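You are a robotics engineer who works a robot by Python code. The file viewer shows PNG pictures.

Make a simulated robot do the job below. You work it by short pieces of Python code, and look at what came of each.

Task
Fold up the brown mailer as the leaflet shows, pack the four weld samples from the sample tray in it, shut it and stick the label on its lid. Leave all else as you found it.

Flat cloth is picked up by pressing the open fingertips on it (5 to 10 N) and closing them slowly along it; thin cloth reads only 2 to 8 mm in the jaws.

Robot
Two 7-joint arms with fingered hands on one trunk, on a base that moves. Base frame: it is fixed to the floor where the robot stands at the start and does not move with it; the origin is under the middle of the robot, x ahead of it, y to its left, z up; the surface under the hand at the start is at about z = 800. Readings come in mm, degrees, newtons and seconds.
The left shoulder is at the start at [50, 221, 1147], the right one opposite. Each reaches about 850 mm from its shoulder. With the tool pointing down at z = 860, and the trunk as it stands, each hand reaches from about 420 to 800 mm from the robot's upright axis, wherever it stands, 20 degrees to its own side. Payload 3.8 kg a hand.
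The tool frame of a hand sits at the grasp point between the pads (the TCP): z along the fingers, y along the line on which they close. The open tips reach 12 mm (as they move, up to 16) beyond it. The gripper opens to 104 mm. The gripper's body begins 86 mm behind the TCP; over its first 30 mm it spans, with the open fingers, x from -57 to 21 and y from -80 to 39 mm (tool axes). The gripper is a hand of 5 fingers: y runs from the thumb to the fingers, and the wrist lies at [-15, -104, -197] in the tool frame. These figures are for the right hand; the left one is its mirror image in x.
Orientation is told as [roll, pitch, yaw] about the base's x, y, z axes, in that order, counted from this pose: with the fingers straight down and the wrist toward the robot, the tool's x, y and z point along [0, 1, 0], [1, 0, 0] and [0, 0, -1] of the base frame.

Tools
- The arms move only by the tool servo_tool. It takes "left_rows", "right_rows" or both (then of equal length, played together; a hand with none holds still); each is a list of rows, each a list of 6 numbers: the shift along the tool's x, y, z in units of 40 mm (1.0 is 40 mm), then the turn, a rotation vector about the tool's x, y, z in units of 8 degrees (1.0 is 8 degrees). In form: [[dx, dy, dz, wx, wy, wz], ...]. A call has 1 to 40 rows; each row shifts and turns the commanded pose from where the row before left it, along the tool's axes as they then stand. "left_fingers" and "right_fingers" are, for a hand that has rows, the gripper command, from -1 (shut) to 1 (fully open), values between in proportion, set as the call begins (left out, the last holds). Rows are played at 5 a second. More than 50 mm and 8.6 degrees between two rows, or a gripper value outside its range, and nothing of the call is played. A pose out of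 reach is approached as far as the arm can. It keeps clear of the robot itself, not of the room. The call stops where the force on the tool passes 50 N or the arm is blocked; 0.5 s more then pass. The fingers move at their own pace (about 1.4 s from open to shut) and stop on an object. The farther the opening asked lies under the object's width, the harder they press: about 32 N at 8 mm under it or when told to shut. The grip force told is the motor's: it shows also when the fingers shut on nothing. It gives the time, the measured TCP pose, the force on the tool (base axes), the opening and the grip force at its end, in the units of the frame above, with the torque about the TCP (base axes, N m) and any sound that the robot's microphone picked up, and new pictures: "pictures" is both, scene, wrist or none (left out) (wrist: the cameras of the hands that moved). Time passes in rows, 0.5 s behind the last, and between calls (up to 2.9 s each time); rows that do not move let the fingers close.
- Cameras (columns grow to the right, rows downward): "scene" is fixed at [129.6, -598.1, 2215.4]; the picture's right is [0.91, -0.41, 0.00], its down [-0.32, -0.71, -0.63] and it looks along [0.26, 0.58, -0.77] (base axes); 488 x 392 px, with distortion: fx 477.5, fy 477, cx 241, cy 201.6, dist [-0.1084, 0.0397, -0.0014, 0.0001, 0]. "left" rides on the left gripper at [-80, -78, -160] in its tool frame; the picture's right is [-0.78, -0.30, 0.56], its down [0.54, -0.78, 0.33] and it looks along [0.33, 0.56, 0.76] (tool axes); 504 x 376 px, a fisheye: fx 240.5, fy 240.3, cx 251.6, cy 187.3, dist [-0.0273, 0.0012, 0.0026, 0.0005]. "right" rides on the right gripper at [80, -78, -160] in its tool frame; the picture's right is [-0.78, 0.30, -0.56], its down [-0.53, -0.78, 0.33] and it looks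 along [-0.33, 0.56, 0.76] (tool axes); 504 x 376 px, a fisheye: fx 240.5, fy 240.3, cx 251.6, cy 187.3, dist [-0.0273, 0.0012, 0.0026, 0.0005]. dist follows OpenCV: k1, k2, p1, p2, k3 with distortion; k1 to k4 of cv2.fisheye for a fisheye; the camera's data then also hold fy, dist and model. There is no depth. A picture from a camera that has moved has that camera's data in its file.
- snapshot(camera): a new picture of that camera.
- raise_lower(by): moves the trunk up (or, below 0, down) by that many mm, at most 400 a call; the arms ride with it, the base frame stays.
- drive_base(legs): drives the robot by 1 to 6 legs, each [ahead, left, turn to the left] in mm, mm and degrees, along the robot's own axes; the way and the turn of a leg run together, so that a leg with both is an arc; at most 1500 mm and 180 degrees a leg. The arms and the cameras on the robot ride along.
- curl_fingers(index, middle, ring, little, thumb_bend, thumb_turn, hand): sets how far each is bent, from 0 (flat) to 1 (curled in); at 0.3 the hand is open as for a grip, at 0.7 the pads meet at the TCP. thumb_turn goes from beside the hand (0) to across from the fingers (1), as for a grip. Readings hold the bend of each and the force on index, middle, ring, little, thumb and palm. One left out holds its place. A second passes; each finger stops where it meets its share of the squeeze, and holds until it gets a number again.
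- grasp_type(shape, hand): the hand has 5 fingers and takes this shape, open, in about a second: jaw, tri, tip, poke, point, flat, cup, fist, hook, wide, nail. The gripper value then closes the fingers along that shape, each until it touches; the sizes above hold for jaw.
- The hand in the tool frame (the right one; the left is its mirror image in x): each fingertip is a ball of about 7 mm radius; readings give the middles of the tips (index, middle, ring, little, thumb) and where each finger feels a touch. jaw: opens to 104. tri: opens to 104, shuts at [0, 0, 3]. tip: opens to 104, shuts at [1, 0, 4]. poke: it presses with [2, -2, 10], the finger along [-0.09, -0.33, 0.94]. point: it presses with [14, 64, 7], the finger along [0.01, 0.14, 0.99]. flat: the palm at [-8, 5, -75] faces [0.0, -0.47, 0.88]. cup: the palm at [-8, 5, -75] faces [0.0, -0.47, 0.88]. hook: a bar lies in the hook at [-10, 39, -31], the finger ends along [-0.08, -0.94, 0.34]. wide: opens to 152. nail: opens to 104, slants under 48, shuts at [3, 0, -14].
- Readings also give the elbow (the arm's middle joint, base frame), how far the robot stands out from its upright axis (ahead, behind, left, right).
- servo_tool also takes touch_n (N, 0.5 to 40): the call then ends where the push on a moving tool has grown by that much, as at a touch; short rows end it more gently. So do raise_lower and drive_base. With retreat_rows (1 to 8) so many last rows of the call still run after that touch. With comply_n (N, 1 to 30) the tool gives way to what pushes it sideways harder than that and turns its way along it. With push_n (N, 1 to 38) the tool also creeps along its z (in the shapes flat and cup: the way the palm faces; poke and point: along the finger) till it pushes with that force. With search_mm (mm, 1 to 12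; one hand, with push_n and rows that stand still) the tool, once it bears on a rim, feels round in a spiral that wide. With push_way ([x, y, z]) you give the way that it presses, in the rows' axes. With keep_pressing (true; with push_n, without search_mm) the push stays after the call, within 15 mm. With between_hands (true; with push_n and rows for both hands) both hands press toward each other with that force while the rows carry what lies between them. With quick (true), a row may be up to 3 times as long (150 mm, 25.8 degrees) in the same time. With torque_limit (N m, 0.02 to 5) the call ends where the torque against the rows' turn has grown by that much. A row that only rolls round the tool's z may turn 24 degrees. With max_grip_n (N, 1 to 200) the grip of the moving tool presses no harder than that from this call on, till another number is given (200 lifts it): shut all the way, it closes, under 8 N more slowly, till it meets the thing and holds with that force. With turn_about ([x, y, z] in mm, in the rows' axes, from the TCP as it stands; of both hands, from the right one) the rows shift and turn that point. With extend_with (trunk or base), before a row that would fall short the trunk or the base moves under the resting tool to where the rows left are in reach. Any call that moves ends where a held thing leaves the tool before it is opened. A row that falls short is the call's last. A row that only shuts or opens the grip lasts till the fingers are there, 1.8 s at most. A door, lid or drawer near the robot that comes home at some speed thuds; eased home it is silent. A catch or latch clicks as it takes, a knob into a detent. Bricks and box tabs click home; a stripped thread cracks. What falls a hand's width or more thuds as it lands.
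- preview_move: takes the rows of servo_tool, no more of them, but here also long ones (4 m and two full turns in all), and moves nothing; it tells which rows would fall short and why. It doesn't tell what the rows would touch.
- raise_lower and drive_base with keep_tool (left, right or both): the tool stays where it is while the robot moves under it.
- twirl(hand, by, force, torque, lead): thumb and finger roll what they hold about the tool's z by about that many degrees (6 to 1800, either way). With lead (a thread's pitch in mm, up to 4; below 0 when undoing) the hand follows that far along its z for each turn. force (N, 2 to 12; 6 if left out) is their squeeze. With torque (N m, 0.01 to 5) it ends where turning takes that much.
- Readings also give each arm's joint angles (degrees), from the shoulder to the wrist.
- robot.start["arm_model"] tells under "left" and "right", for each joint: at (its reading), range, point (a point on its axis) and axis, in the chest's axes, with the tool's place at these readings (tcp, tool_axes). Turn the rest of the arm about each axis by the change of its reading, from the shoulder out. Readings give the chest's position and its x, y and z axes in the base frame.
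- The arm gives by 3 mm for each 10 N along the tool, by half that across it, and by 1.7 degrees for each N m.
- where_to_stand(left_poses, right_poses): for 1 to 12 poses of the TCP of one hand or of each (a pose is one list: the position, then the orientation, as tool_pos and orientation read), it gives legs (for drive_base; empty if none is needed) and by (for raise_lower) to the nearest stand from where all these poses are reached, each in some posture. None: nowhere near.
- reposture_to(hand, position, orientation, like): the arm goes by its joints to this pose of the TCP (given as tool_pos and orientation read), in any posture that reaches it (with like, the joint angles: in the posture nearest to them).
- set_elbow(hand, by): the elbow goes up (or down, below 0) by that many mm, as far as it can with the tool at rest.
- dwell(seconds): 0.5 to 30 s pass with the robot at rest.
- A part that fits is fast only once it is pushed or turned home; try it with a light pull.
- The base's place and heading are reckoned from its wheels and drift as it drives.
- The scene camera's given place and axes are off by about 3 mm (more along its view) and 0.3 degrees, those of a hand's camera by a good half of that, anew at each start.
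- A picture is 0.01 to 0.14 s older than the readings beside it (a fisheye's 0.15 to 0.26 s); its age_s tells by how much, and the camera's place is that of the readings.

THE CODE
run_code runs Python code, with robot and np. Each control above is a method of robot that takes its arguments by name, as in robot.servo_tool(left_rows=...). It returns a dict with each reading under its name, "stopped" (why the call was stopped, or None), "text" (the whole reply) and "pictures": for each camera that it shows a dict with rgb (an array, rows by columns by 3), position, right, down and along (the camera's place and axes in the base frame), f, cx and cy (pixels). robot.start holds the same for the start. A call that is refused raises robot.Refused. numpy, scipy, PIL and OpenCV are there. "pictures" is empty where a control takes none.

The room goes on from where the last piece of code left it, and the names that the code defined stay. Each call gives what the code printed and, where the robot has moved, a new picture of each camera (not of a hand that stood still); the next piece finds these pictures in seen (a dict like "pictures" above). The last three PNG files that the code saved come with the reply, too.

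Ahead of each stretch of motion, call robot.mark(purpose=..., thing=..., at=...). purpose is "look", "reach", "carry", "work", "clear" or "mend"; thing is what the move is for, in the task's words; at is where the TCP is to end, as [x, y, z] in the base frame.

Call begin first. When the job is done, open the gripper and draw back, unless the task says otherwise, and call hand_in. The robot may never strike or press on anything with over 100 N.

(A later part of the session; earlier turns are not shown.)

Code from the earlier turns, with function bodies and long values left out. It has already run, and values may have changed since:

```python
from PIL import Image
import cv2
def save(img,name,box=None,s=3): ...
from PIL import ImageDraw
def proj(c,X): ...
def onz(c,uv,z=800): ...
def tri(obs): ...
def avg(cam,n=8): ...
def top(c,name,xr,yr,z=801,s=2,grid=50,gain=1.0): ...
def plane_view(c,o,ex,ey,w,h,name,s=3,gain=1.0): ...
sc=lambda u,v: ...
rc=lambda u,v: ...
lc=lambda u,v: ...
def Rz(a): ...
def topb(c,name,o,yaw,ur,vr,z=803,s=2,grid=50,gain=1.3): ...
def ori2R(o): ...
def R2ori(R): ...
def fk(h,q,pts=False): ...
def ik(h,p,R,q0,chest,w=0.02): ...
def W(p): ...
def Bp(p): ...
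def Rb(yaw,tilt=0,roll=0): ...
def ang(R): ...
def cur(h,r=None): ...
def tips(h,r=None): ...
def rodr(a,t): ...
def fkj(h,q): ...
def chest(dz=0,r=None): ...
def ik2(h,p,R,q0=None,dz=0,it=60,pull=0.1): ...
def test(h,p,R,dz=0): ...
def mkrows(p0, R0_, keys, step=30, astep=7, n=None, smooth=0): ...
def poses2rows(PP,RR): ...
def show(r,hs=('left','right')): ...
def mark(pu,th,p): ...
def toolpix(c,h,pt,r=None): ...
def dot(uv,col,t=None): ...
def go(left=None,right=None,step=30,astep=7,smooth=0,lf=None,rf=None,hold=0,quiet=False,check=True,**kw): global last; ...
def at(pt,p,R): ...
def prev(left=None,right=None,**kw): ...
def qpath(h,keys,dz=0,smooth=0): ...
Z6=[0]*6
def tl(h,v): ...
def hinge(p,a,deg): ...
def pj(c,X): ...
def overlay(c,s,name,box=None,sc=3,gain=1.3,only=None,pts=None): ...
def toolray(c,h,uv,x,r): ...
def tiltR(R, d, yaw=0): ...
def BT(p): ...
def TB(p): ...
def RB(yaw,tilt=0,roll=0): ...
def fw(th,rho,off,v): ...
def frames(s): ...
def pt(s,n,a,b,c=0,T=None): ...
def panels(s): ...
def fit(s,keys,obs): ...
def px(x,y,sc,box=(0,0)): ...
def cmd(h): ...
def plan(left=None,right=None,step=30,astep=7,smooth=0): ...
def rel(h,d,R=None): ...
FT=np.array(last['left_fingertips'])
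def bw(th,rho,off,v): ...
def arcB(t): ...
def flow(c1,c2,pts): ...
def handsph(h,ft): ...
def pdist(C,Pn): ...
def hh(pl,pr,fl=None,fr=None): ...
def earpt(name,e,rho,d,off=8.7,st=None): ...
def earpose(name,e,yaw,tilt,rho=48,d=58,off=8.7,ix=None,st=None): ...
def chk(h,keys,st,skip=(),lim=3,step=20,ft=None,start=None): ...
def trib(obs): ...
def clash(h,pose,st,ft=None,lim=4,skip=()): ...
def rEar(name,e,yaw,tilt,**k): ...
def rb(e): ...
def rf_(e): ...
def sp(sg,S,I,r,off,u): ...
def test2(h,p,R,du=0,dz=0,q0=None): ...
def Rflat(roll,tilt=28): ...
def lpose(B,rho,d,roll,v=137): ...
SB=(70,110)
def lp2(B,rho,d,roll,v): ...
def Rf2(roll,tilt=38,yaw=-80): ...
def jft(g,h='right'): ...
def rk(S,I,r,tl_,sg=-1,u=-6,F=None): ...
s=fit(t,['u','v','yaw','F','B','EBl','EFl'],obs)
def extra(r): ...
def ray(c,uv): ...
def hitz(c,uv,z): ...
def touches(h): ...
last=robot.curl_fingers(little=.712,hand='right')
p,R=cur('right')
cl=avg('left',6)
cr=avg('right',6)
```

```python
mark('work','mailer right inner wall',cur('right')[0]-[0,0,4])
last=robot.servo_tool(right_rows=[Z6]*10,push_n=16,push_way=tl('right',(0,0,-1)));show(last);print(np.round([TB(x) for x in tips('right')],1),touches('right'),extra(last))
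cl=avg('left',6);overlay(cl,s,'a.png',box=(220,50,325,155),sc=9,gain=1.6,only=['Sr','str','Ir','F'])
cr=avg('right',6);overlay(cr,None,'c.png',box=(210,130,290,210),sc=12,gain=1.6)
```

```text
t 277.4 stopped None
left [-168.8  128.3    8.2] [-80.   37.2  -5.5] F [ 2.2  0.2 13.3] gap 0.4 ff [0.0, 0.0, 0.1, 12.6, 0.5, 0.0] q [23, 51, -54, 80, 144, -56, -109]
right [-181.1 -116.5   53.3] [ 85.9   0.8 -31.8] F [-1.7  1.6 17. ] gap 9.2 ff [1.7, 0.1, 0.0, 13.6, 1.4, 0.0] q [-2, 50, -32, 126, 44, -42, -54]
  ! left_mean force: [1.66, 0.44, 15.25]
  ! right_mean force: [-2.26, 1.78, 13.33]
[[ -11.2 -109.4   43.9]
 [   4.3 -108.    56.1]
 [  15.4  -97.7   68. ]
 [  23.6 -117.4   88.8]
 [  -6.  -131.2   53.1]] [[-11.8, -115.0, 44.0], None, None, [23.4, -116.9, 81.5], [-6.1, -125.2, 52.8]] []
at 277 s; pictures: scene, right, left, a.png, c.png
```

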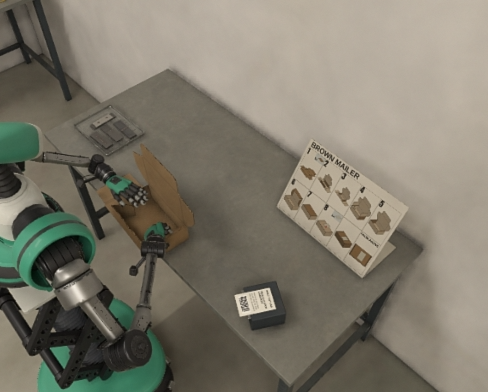

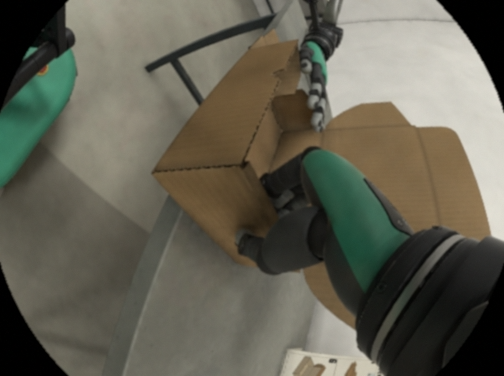

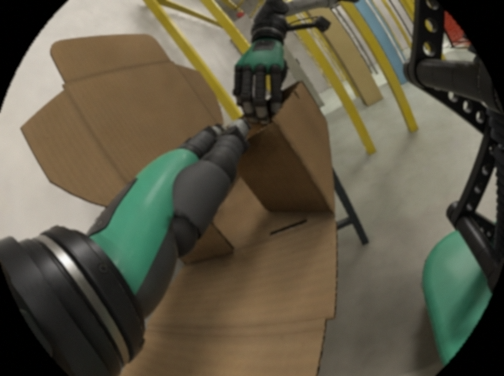

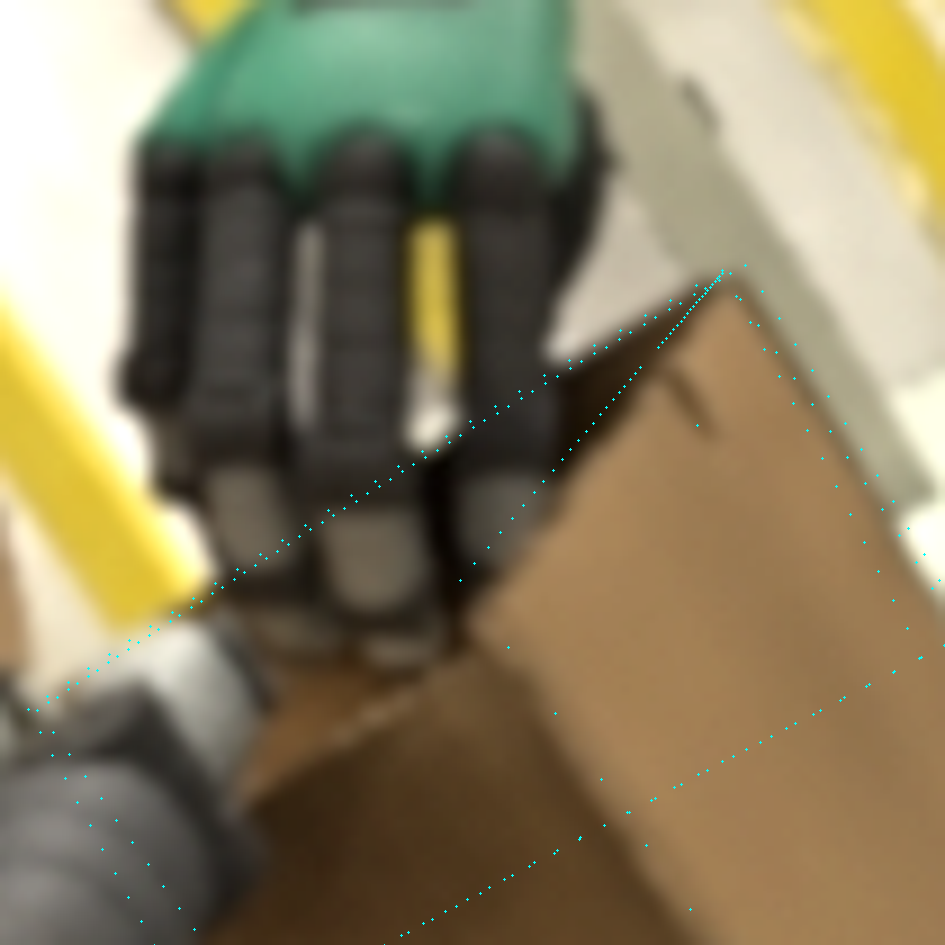

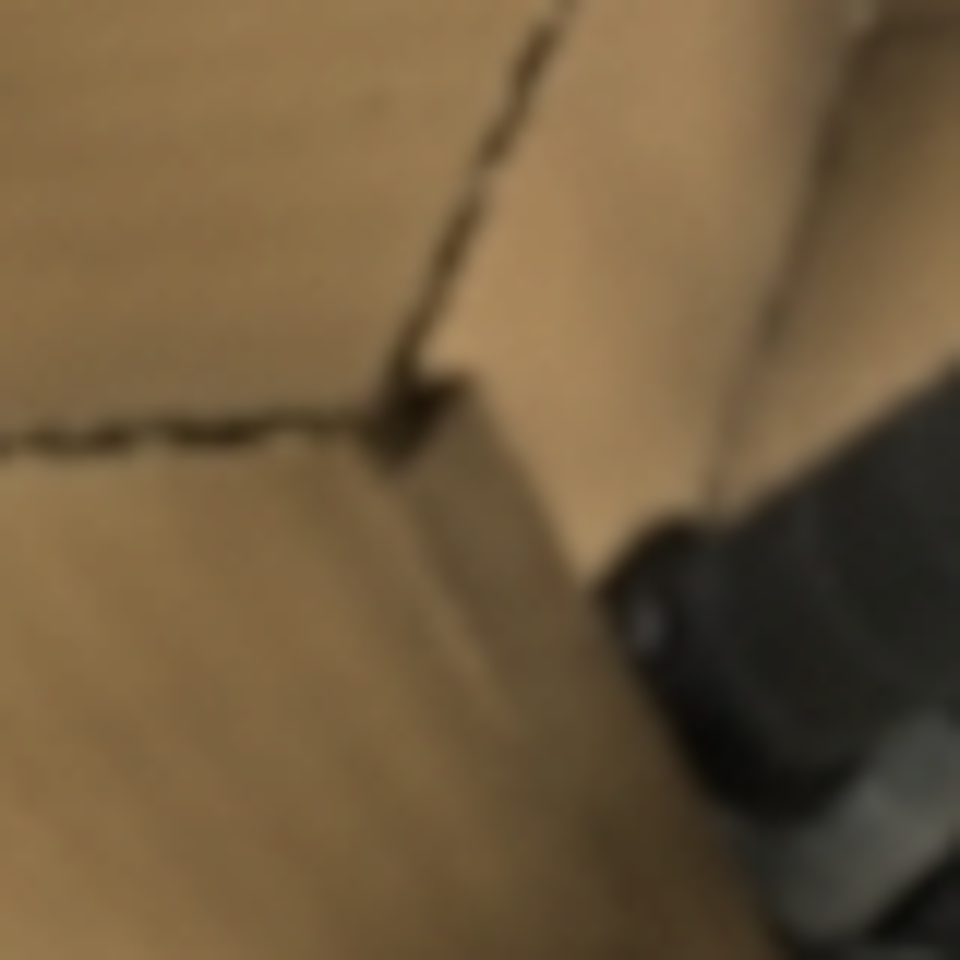

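```python
last=robot.curl_fingers(index=.7,middle=.7,hand='right');show(last);print(np.round([TB(x) for x in tips('right')],1),touches('right'),extra(last))
last=robot.dwell(seconds=1.0);show(last);print(np.round([TB(x) for x in tips('right')],1),touches('right'),extra(last))
cl=avg('left',6);overlay(cl,s,'a.png',box=(220,50,325,155),sc=9,gain=1.6,only=['Sr','str','Ir','F'])
cr=avg('right',6);overlay(cr,None,'c.png',box=(210,130,290,210),sc=12,gain=1.6)
```

```text
t 278.7 stopped None
left [-169.7  128.8    5. ] [-79.8  37.3  -6.4] F [-0.1  1.6 16.1] gap 0.4 ff [0.0, 0.1, 0.1, 9.0, 6.5, 0.0] q [23, 51, -54, 79, 144, -57, -110]
right [-182.1 -115.9   53.5] [ 86.    0.9 -31.5] F [-2.6  4.2 14.3] gap 7.9 ff [2.7, 3.6, 0.1, 11.4, 2.1, 0.0] q [-2, 50, -32, 126, 44, -42, -54]
  ! left_mean force: [0.01, 0.73, 10.45]
  ! right_mean force: [-3.52, 2.14, 14.53]
[[ -10.6 -110.6   45.5]
 [   6.  -109.8   54.6]
 [  14.4  -97.2   68.1]
 [  22.8 -118.2   89.6]
 [  -6.9 -131.5   52.8]] [[-11.0, -115.7, 45.1], [5.3, -115.6, 55.1], None, [23.2, -116.4, 81.8], [-7.1, -125.1, 53.0]] []
t 279.7 stopped None
left [-171.   128.7    5.8] [-79.5  37.2  -6.6] F [-2.   2.  15.2] gap 0.4 ff [0.1, 0.0, 0.0, 5.1, 9.3, 0.1] q [23, 51, -54, 79, 144, -57, -109]
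right [-182.  -116.    53.5] [ 86.    0.9 -31.5] F [-1.8  4.  14. ] gap 7.9 ff [2.7, 3.6, 0.0, 11.4, 2.1, 0.1] q [-2, 50, -32, 126, 44, -42, -54]
  ! left_mean force: [-0.88, 1.06, 16.54]
  ! right_mean force: [-3.3, 3.43, 13.86]
[[ -10.6 -110.6   45.5]
 [   6.1 -109.8   54.6]
 [  14.5  -97.2   68.1]
 [  22.9 -118.3   89.6]
 [  -6.8 -131.5   52.8]] [[-10.4, -116.0, 44.9], [5.4, -115.8, 54.1], None, [24.8, -116.9, 82.6], [-7.2, -125.7, 53.0]] []
at 280 s; pictures: scene, a.png, c.png
```

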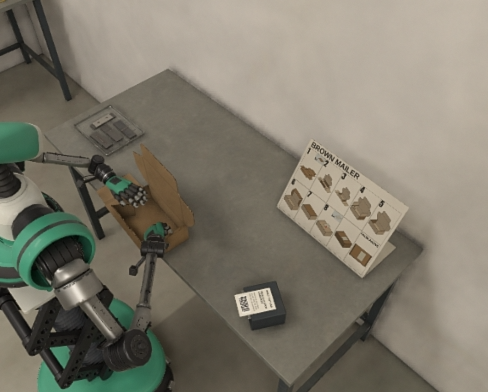

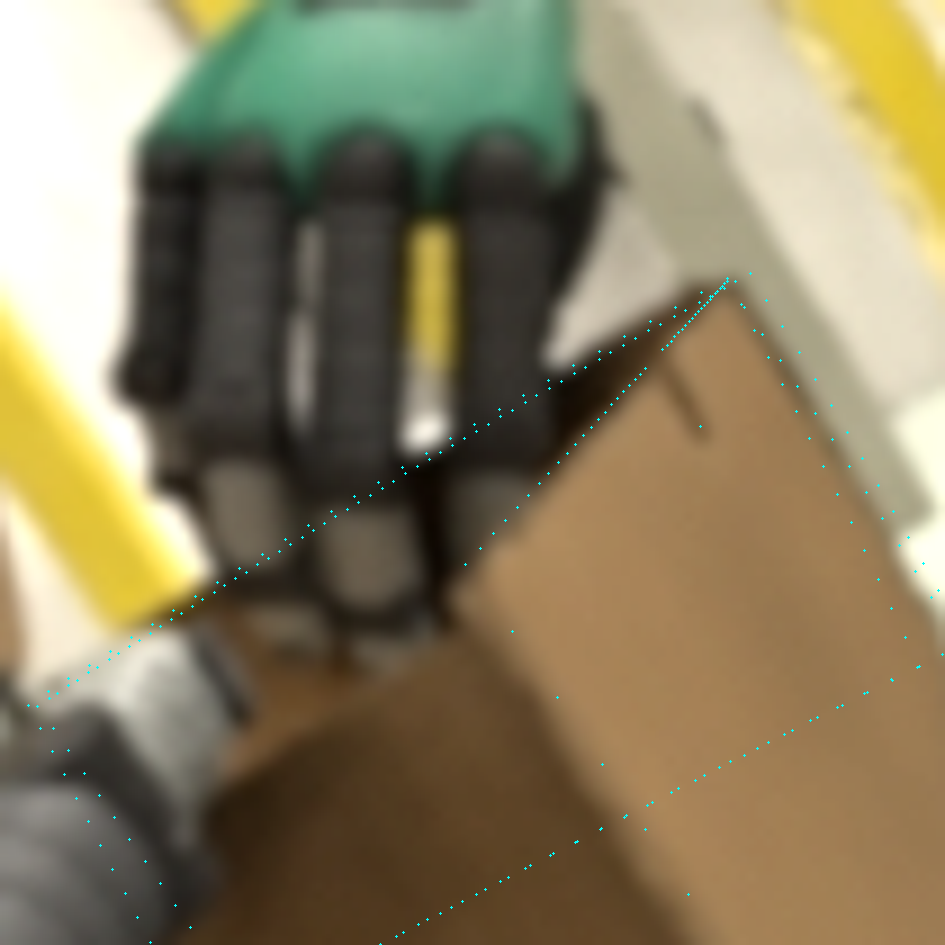

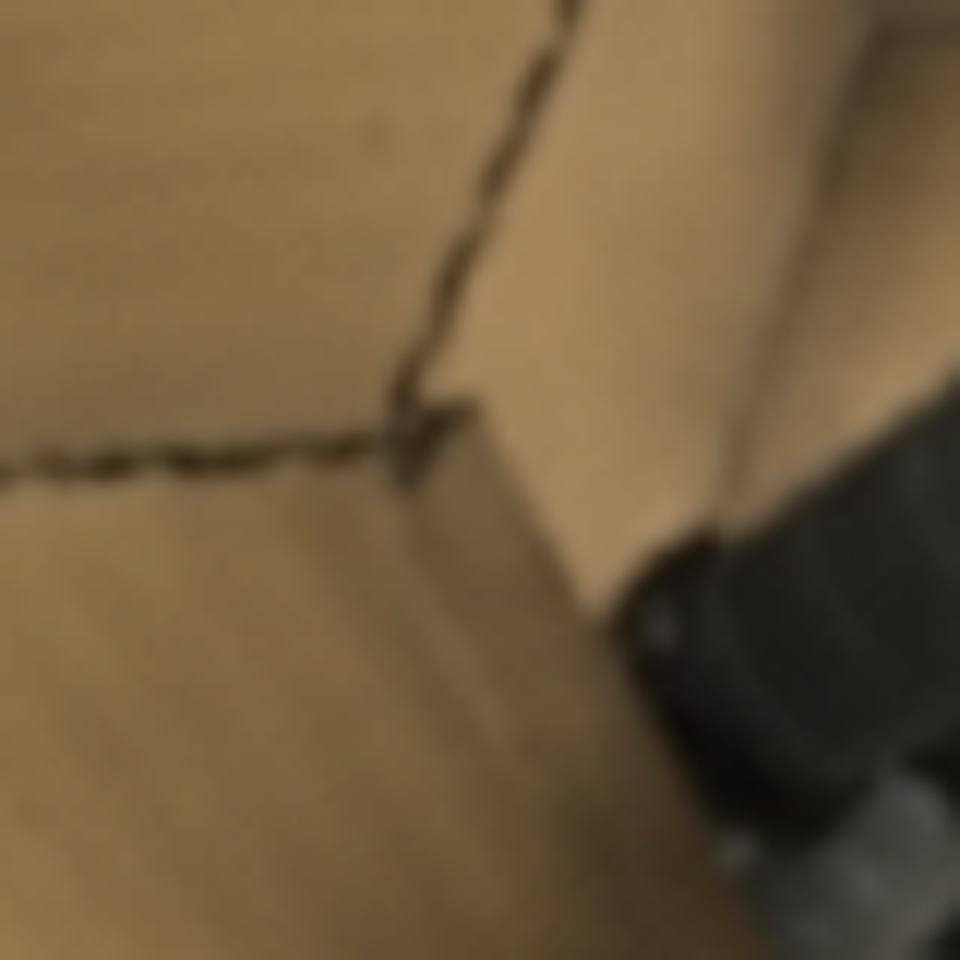

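```python
s.update(Sr=90,Ir=180,EFl=95,EBl=72,F=90,B=89)
NFL=(np.array([[1.0,28,-14],[-9.5,-4,-47.4],[-25.3,-6.9,-55.3],[-35.6,-7.9,-61.9],[1.6,-27.7,-14.8]])*[-1,1,1])
NFO=(np.array([[-0.2,58.5,2.0],[-8.9,-4.2,-47.6],[-25.1,-9.0,-58.1],[-36.5,-8.7,-64.8],[1.2,-56.3,2.7]])*[-1,1,1])
k1=[rel('left',(0,0,45)),(BT((0,95,118)),RB(-86,25))]
chk('left',k1,s,ft=FT);print(clash('left',k1[-1],s,ft=NFO))
k2=[(BT((10,25,85)),RB(-88,18)),(BT((14,0,35)),RB(-88,18))]
chk('left',k2,s,ft=NFL,start=k1[-1]);prev(left=k1+k2)
print(TB(k2[-1][0]+k2[-1][1]@np.array([-80,-78,-160.])).round())
```

```text
[-18. 120.   6.] [-79.5  37.2  -6.6] ['EFl/t2 -6', 'EBl/lp -4']
   [-18. 120.  25.] [-79.5  37.2  -6.6] ['EFl/tp 2']
  nearest to other hand ('mt', 'r1', 102)
[]
  nearest to other hand ('i1', 'r1', 19)
9 rows: every row is in reach
[-70. 121. 163.]
at 280 s; pictures: scene
```

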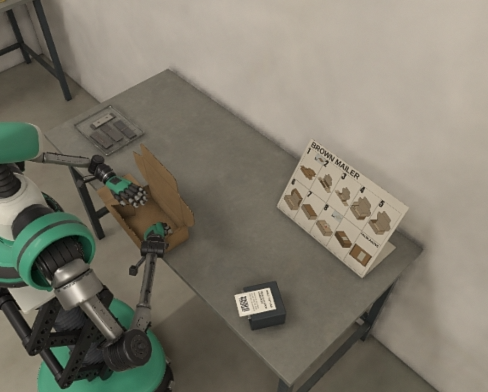

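```python
k1=[rel('left',(0,0,48)),(BT((2,55,55)),RB(-87,27))]
chk('left',k1[1:],s,ft=FT,start=k1[0])
mark('look','mailer right inner wall tabs',k1[-1][0])
go(left=k1,smooth=1,hold=1);show(last,['right']);print(touches('right'),extra(last))
cl=avg('left',12);cs=avg('scene',4)
c0=pj(cl,BT((0,-119,30)));bx=(int(c0[0]-85),int(c0[1]-70),int(c0[0]+85),int(c0[1]+70));print(bx)
overlay(cl,None,'a.png',box=bx,sc=6,gain=1.8);overlay(cl,s,'b.png',sc=2);overlay(cs,s,'c.png',box=(70,110,270,310),sc=5)
```

```text
nearest to other hand ('mt', 'r1', 39)
t 281.2 stopped None
left [-156.2   62.4   53.3] [-91.6  26.6  -0.7] F [ 0.9  0.  -0.8] gap 0.4 ff [0.1, 0.0, 0.0, 0.0, 0.0, 0.0] q [38, 50, -64, 92, 125, -50, -89]
t 281.2 stopped None
right [-181.6 -116.    53.4] [ 86.    0.8 -31.5] F [-3.2  2.6 15.4] gap 7.9 ff [2.4, 3.1, 0.0, 12.5, 2.5, 0.1] q [-2, 50, -32, 126, 44, -42, -54]
[[-9.5, -117.3, 45.6], [6.2, -116.5, 55.4], None, [24.5, -116.7, 81.5], [-7.0, -125.9, 53.2]] []
(183, 82, 353, 222)
at 281 s; pictures: scene, left, a.png, b.png, c.png
```

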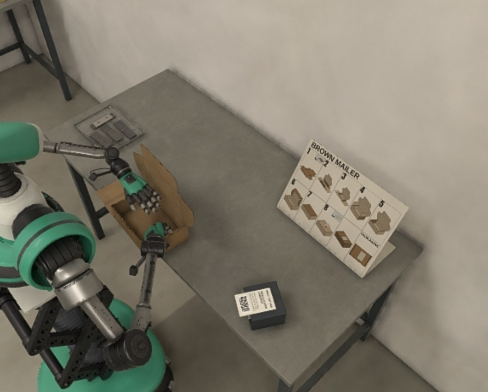

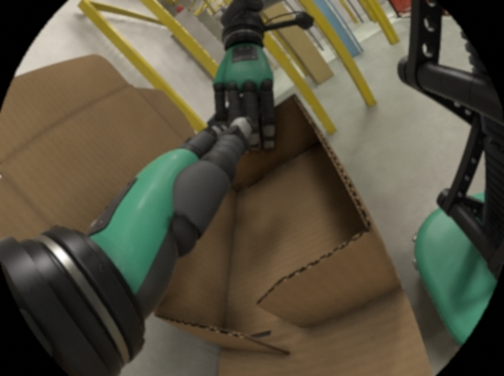

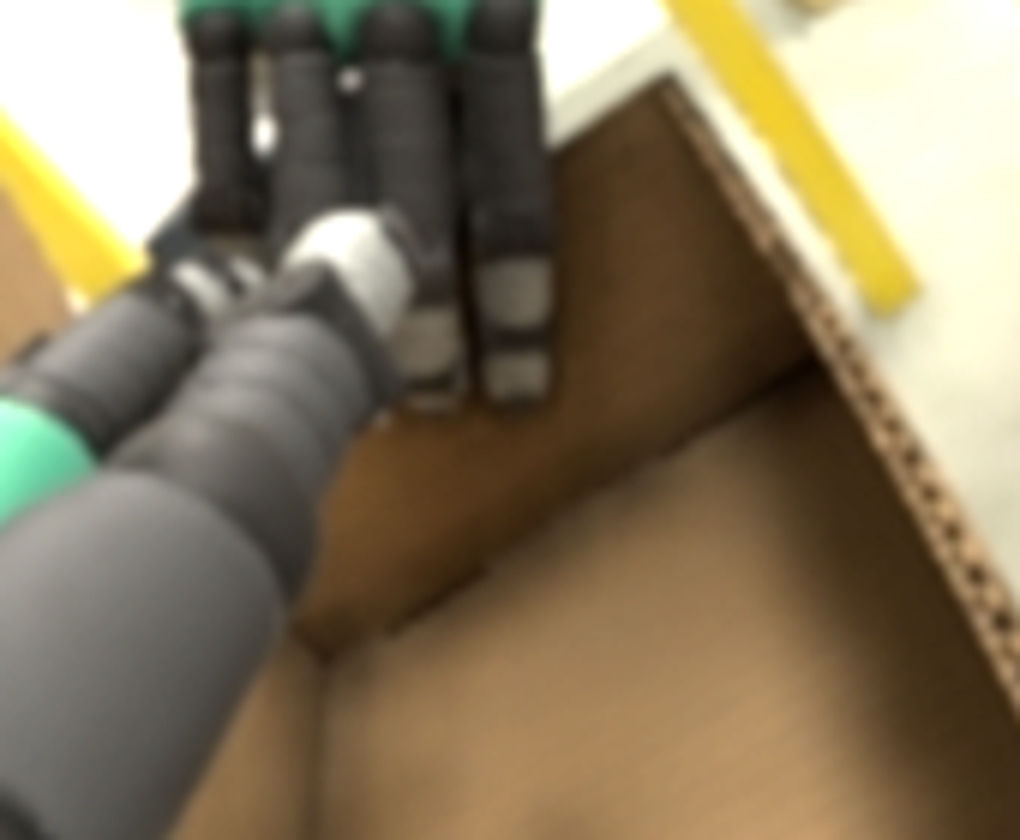

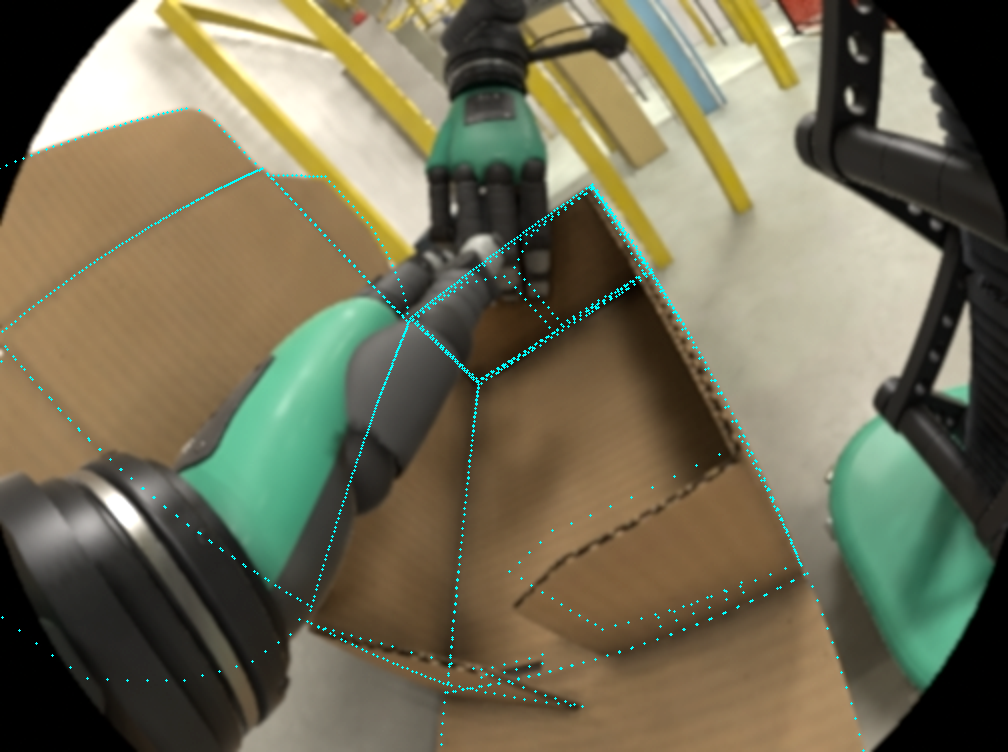

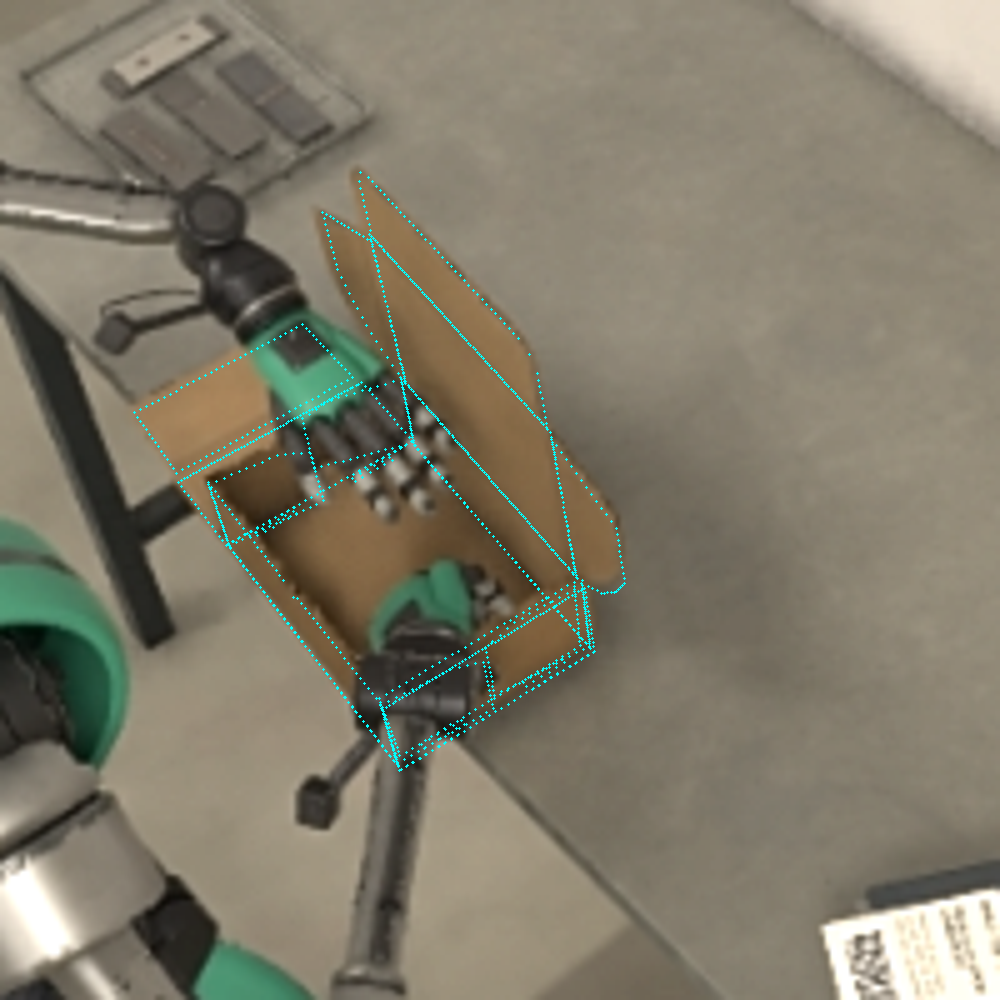

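```python
cl=avg('left',30)
def rect(c,name,o,e1,e2,r1,r2,sc,gain=2.0,lo=0):
    a=np.arange(r1[0],r1[1],1/sc);b=np.arange(r2[1],r2[0],-1/sc);A,B_=np.meshgrid(a,b)
    X=np.array(o,float)+A[...,None]*np.array(e1,float)+B_[...,None]*np.array(e2,float)
    X=X@Rz(s['yaw']).T+[s['u'],s['v'],0]
    uv=pj(c,X.reshape(-1,3)).reshape(X.shape[0],X.shape[1],2).astype(np.float32)
    im=cv2.remap(c['rgb'],uv[...,0],uv[...,1],cv2.INTER_LANCZOS4)
    I=Image.fromarray(np.clip((im.astype(float)-lo)*gain,0,255).astype(np.uint8));D=ImageDraw.Draw(I)
    for y in range(int(np.ceil(r2[0]/5)*5),int(r2[1]),5): D.line([0,(r2[1]-y)*sc,8,(r2[1]-y)*sc],fill=(0,255,255));D.text((10,(r2[1]-y)*sc-5),str(y),fill=(255,255,0))
    for x in range(int(np.ceil(r1[0]/20)*20),int(r1[1]),20): D.text(((x-r1[0])*sc,2),str(x),fill=(255,255,0))
    I.save(name);return im
im=rect(cl,'a.png',(0,-116.5,0),(-1,0,0),(0,0,1),(-90,90),(-15,30),6,gain=2.6)
g=im.astype(float).mean(2)
for u0,u1 in ((30,55),(-15,15),(-55,-30),(62,72),(-72,-62)):
    print(u0,u1,np.round(g[:, int((-u1+90)*6):int((-u0+90)*6)].mean(1)[int((30-14)*6):int((30+6)*6):6]).astype(int).tolist())
print('z from 14 down to -5')
```

```text
30 55 [27, 26, 25, 24, 24, 23, 22, 21, 20, 18, 17, 17, 20, 24, 29, 32, 34, 36, 37, 38]
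-15 15 [23, 23, 22, 21, 21, 21, 20, 20, 21, 22, 24, 27, 29, 31, 33, 34, 35, 36, 38, 39]
-55 -30 [25, 25, 24, 23, 22, 21, 21, 20, 19, 17, 15, 15, 17, 21, 24, 27, 28, 29, 29, 29]
62 72 [26, 25, 25, 25, 25, 24, 24, 25, 26, 28, 29, 31, 33, 35, 38, 40, 42, 43, 44, 45]
-72 -62 [20, 20, 21, 21, 21, 21, 22, 22, 21, 19, 19, 18, 18, 17, 17, 17, 18, 19, 21, 23]
z from 14 down to -5
at 281 s; pictures: a.png
```

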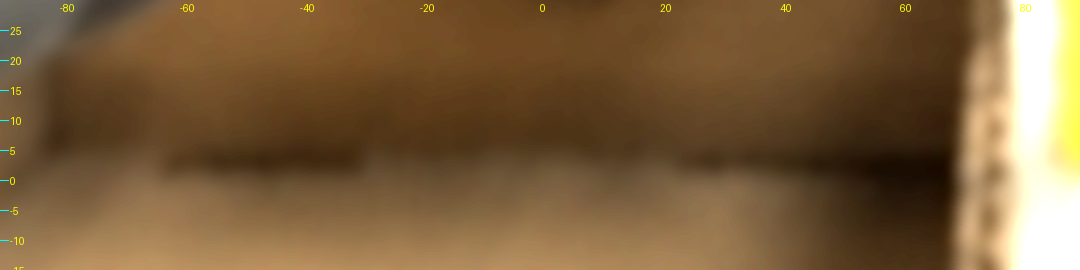

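```python
mark('work','mailer right inner wall',cur('right')[0]-[0,0,3])
last=robot.servo_tool(right_rows=[Z6]*8,push_n=30,push_way=tl('right',(0,0,-1)));show(last,['right']);print(np.round([TB(x) for x in tips('right')],1),touches('right'),extra(last))
cl=avg('left',20)
def foot(cl,name='a.png'):
    im=rect(cl,name,(0,-116.5,0),(-1,0,0),(0,0,1),(-90,90),(-15,95),6,gain=2.6)
    g=im.astype(float).mean(2)
    for u0,u1 in ((35,60),(-15,15),(-55,-30)):
        print(u0,u1,np.round(g[:, int((-u1+90)*6):int((-u0+90)*6)].mean(1)[int((95-14)*6):int((95+6)*6):6]).astype(int).tolist())
foot(cl)
cr=avg('right',6);overlay(cr,None,'c.png',box=(210,130,290,210),sc=12,gain=1.6)
```

```text
t 283.2 stopped None
right [-181.3 -116.6   20.7] [ 85.6   0.8 -30.4] F [-0.2  1.8 18.9] gap 7.8 ff [8.7, 2.4, 0.1, 0.0, 4.9, 5.9] q [-2, 48, -34, 120, 45, -39, -57]
  ! left_mean force: [-0.05, -0.03, 0.09]
  ! right_mean force: [-1.15, 1.3, 10.96]
[[ -10.6 -114.4   13.1]
 [   4.4 -115.4   20.8]
 [  15.7  -98.    34.8]
 [  24.8 -114.8   54.9]
 [  -4.5 -135.7   19.2]] [[-9.3, -112.7, 6.1], [4.6, -120.3, 21.7], None, None, [-5.3, -128.8, 20.6]] []
35 60 [26, 26, 25, 24, 23, 21, 20, 22, 26, 32, 36, 40, 41, 42, 42, 43, 43, 44, 45, 46]
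-15 15 [22, 22, 22, 22, 21, 21, 21, 20, 20, 20, 20, 21, 22, 23, 25, 26, 27, 28, 30, 31]
-55 -30 [16, 16, 17, 18, 18, 19, 19, 18, 18, 18, 18, 21, 23, 26, 28, 31, 32, 33, 34, 34]
at 283 s; pictures: scene, right, a.png, c.png
```

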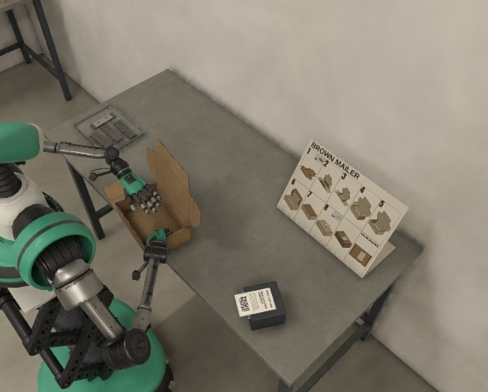

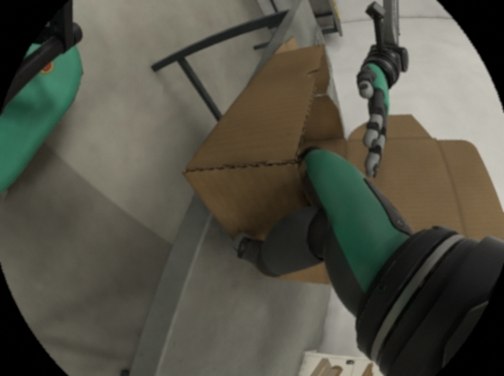

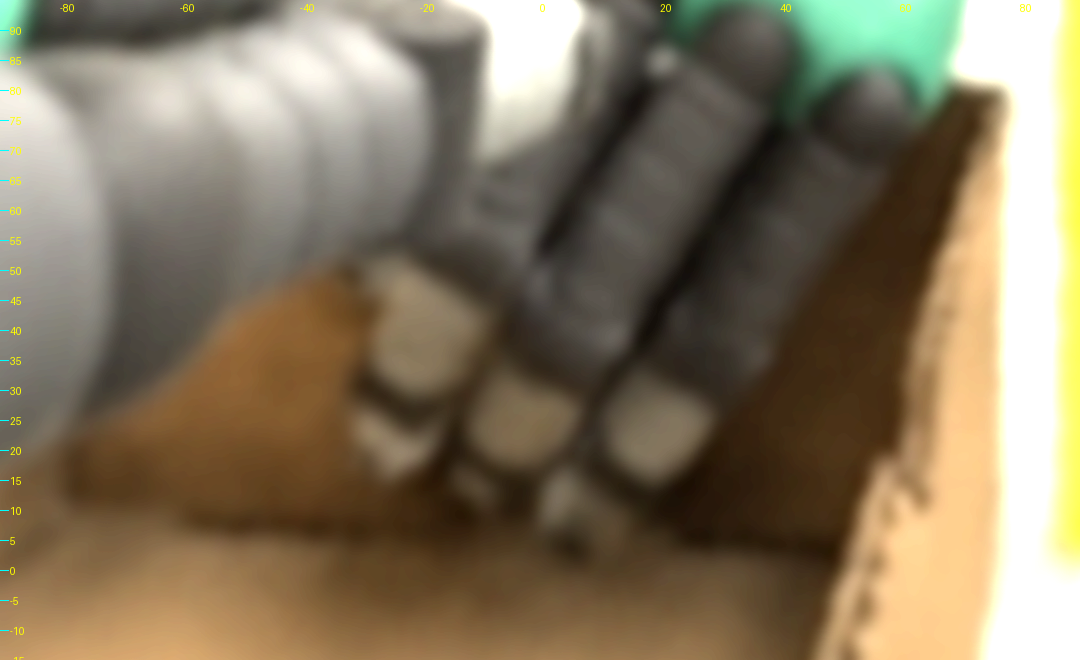

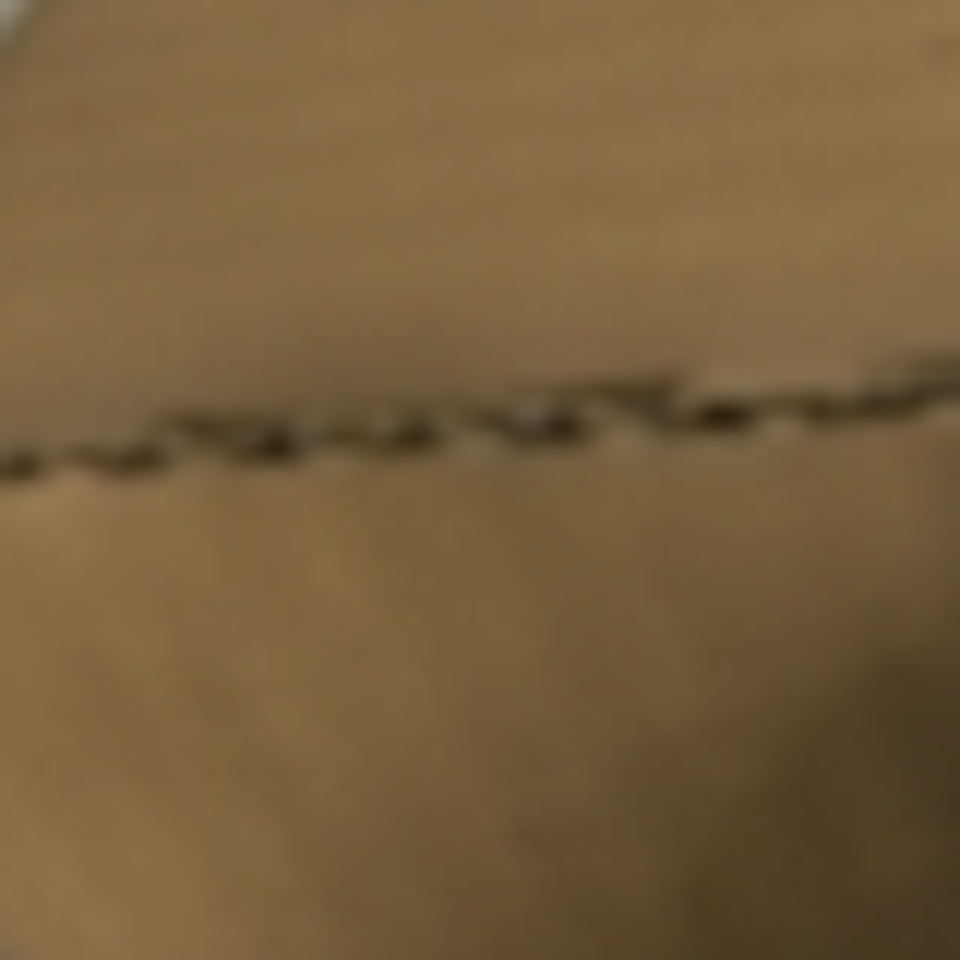

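```python
cs=avg('scene',4)
overlay(cl,s,'b.png',sc=2);overlay(cs,s,'c.png',box=(70,110,270,310),sc=5);overlay(cr,s,'a.png',sc=2)
print(last['right_bend'],last['right_wrist_torque'],cmd('right')[0])
```

```text
[0.65, 0.66, 0.55, 0.69, 0.66, 1.0] [0.01, 0.35, -0.03] [-182.49584615 -118.60727762    9.32661891]
at 283 s; pictures: scene, b.png, c.png, a.png
```

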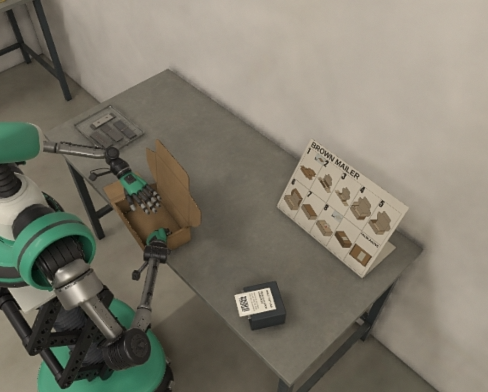

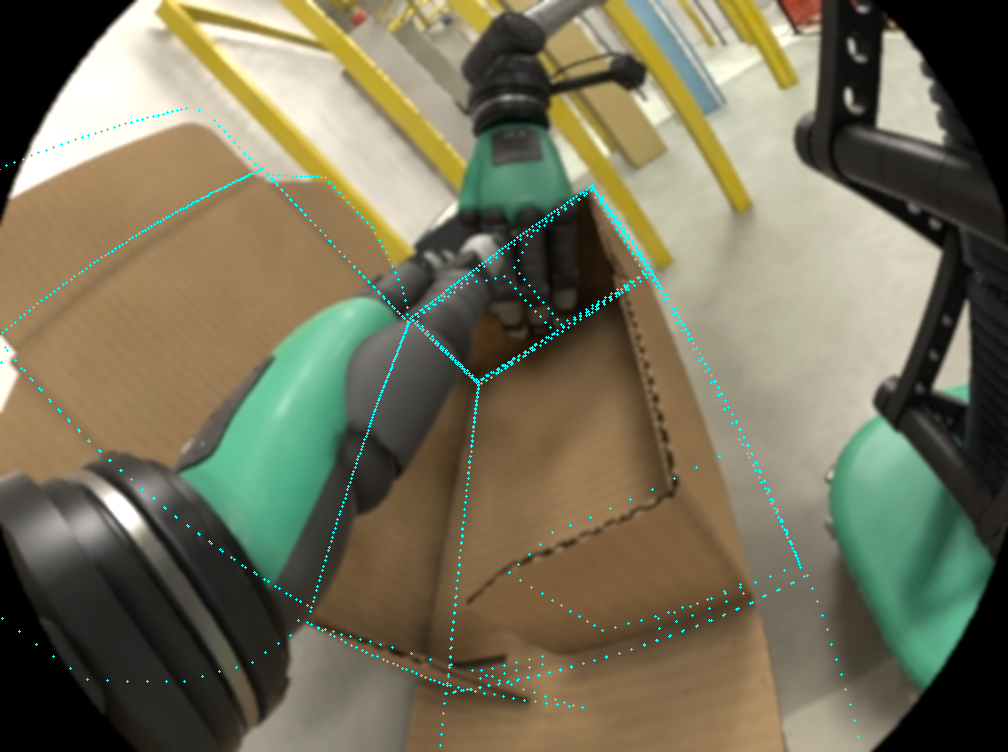

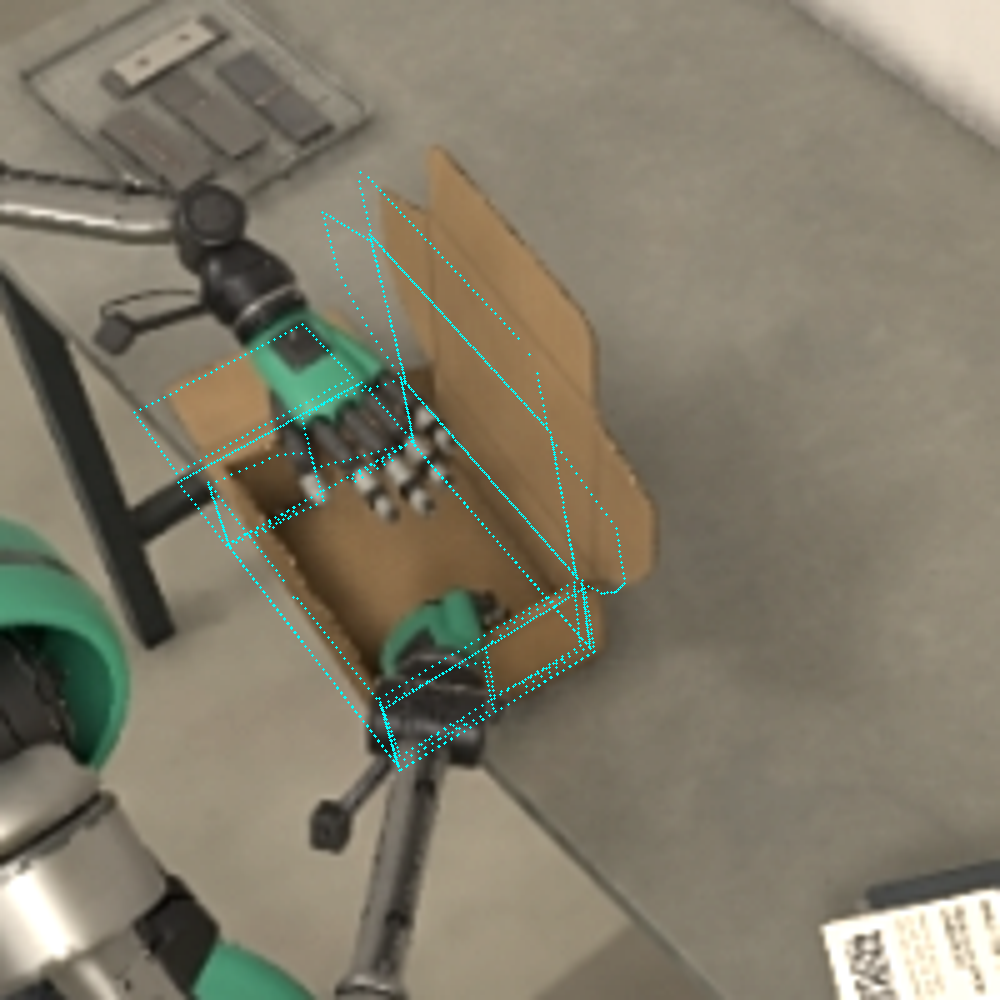

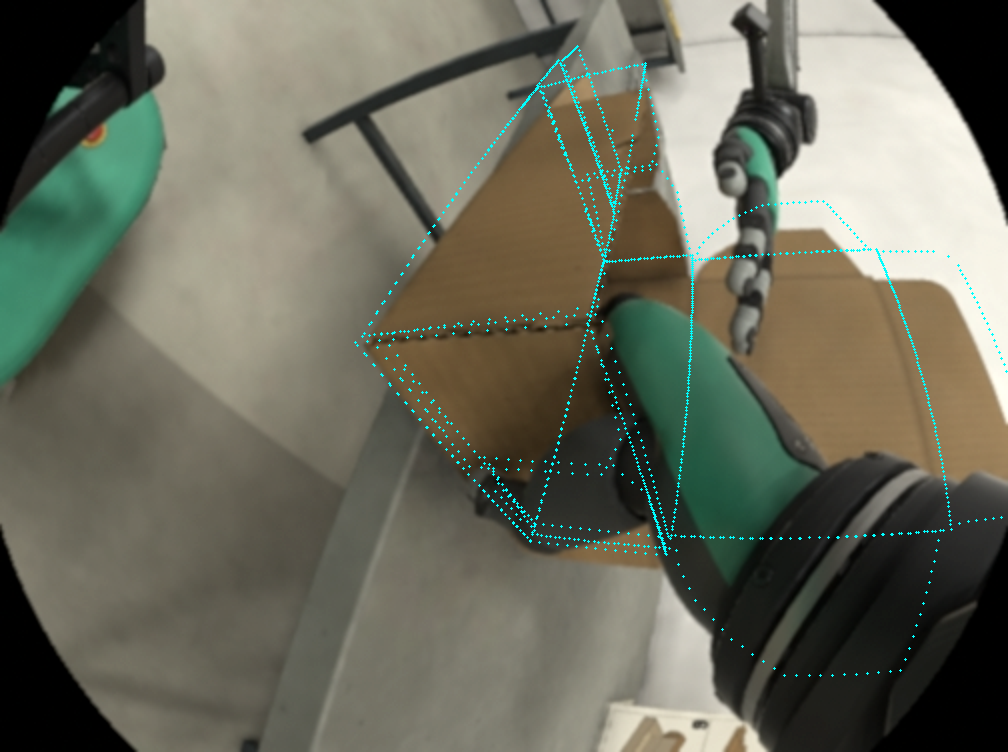

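```python
obs=[(cl,px(752,600,2),('base',-82,123)),(cl,px(676,485,2),('F',-159,121)),(cl,px(505,657,2),('base',26,119,1.5)),(cl,px(452,664,2),('base',59,119,1.5)),(cl,px(468,372,2),('base',79,-117,1.5)),(cl,px(468,603,2),('EFl',-142,199)),(cl,px(592,192,2),('F',-159,-121)),
(cr,px(370,343,2),('Sr',-82,-125,-1.5)),(cs,px(430,215,5,SB),('L',318,111)),(cs,px(597,408,5,SB),('L',318,-111)),(cs,px(165,388,5,SB),('Il',-76,286))]
s=fit(s,['u','v','yaw','F','B','EFl'],obs)
overlay(cl,s,'b.png',sc=2);print(np.round([TB(x) for x in tips('right')],1),touches('right'))
cl=avg('left',20);foot(cl)
```

```text
{'u': -152.0, 'v': 4.0, 'yaw': -8.5, 'F': 88.8, 'B': 82.4, 'EFl': 88.8} res [2.6, 0.5, -0.7, -0.3, 0.7, 1.4, -0.2, 1.9, 4.2, 4.9, -3.9, -0.5, -0.8, -1.7, -3.6, 1.5, 1.1, 0.4, -0.2, 1.8, 0.5, 1.2]
[[ -14.6 -112.9   13.1]
 [   0.6 -112.9   20.8]
 [  10.7  -94.8   34.8]
 [  20.8 -111.    54.9]
 [  -7.  -133.8   19.2]] [[-13.3, -111.2, 6.1], [1.0, -117.8, 21.7], None, None, [-8.3, -126.9, 20.6]]
35 60 [27, 27, 26, 26, 25, 25, 24, 22, 20, 20, 23, 28, 33, 38, 41, 42, 43, 43, 43, 44]
-15 15 [20, 22, 22, 22, 22, 21, 20, 19, 19, 18, 18, 18, 19, 21, 23, 24, 26, 27, 28, 29]
-55 -30 [13, 14, 14, 14, 14, 14, 14, 13, 12, 11, 12, 15, 19, 22, 24, 26, 28, 29, 30, 30]
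at 283 s; pictures: b.png, a.png
```

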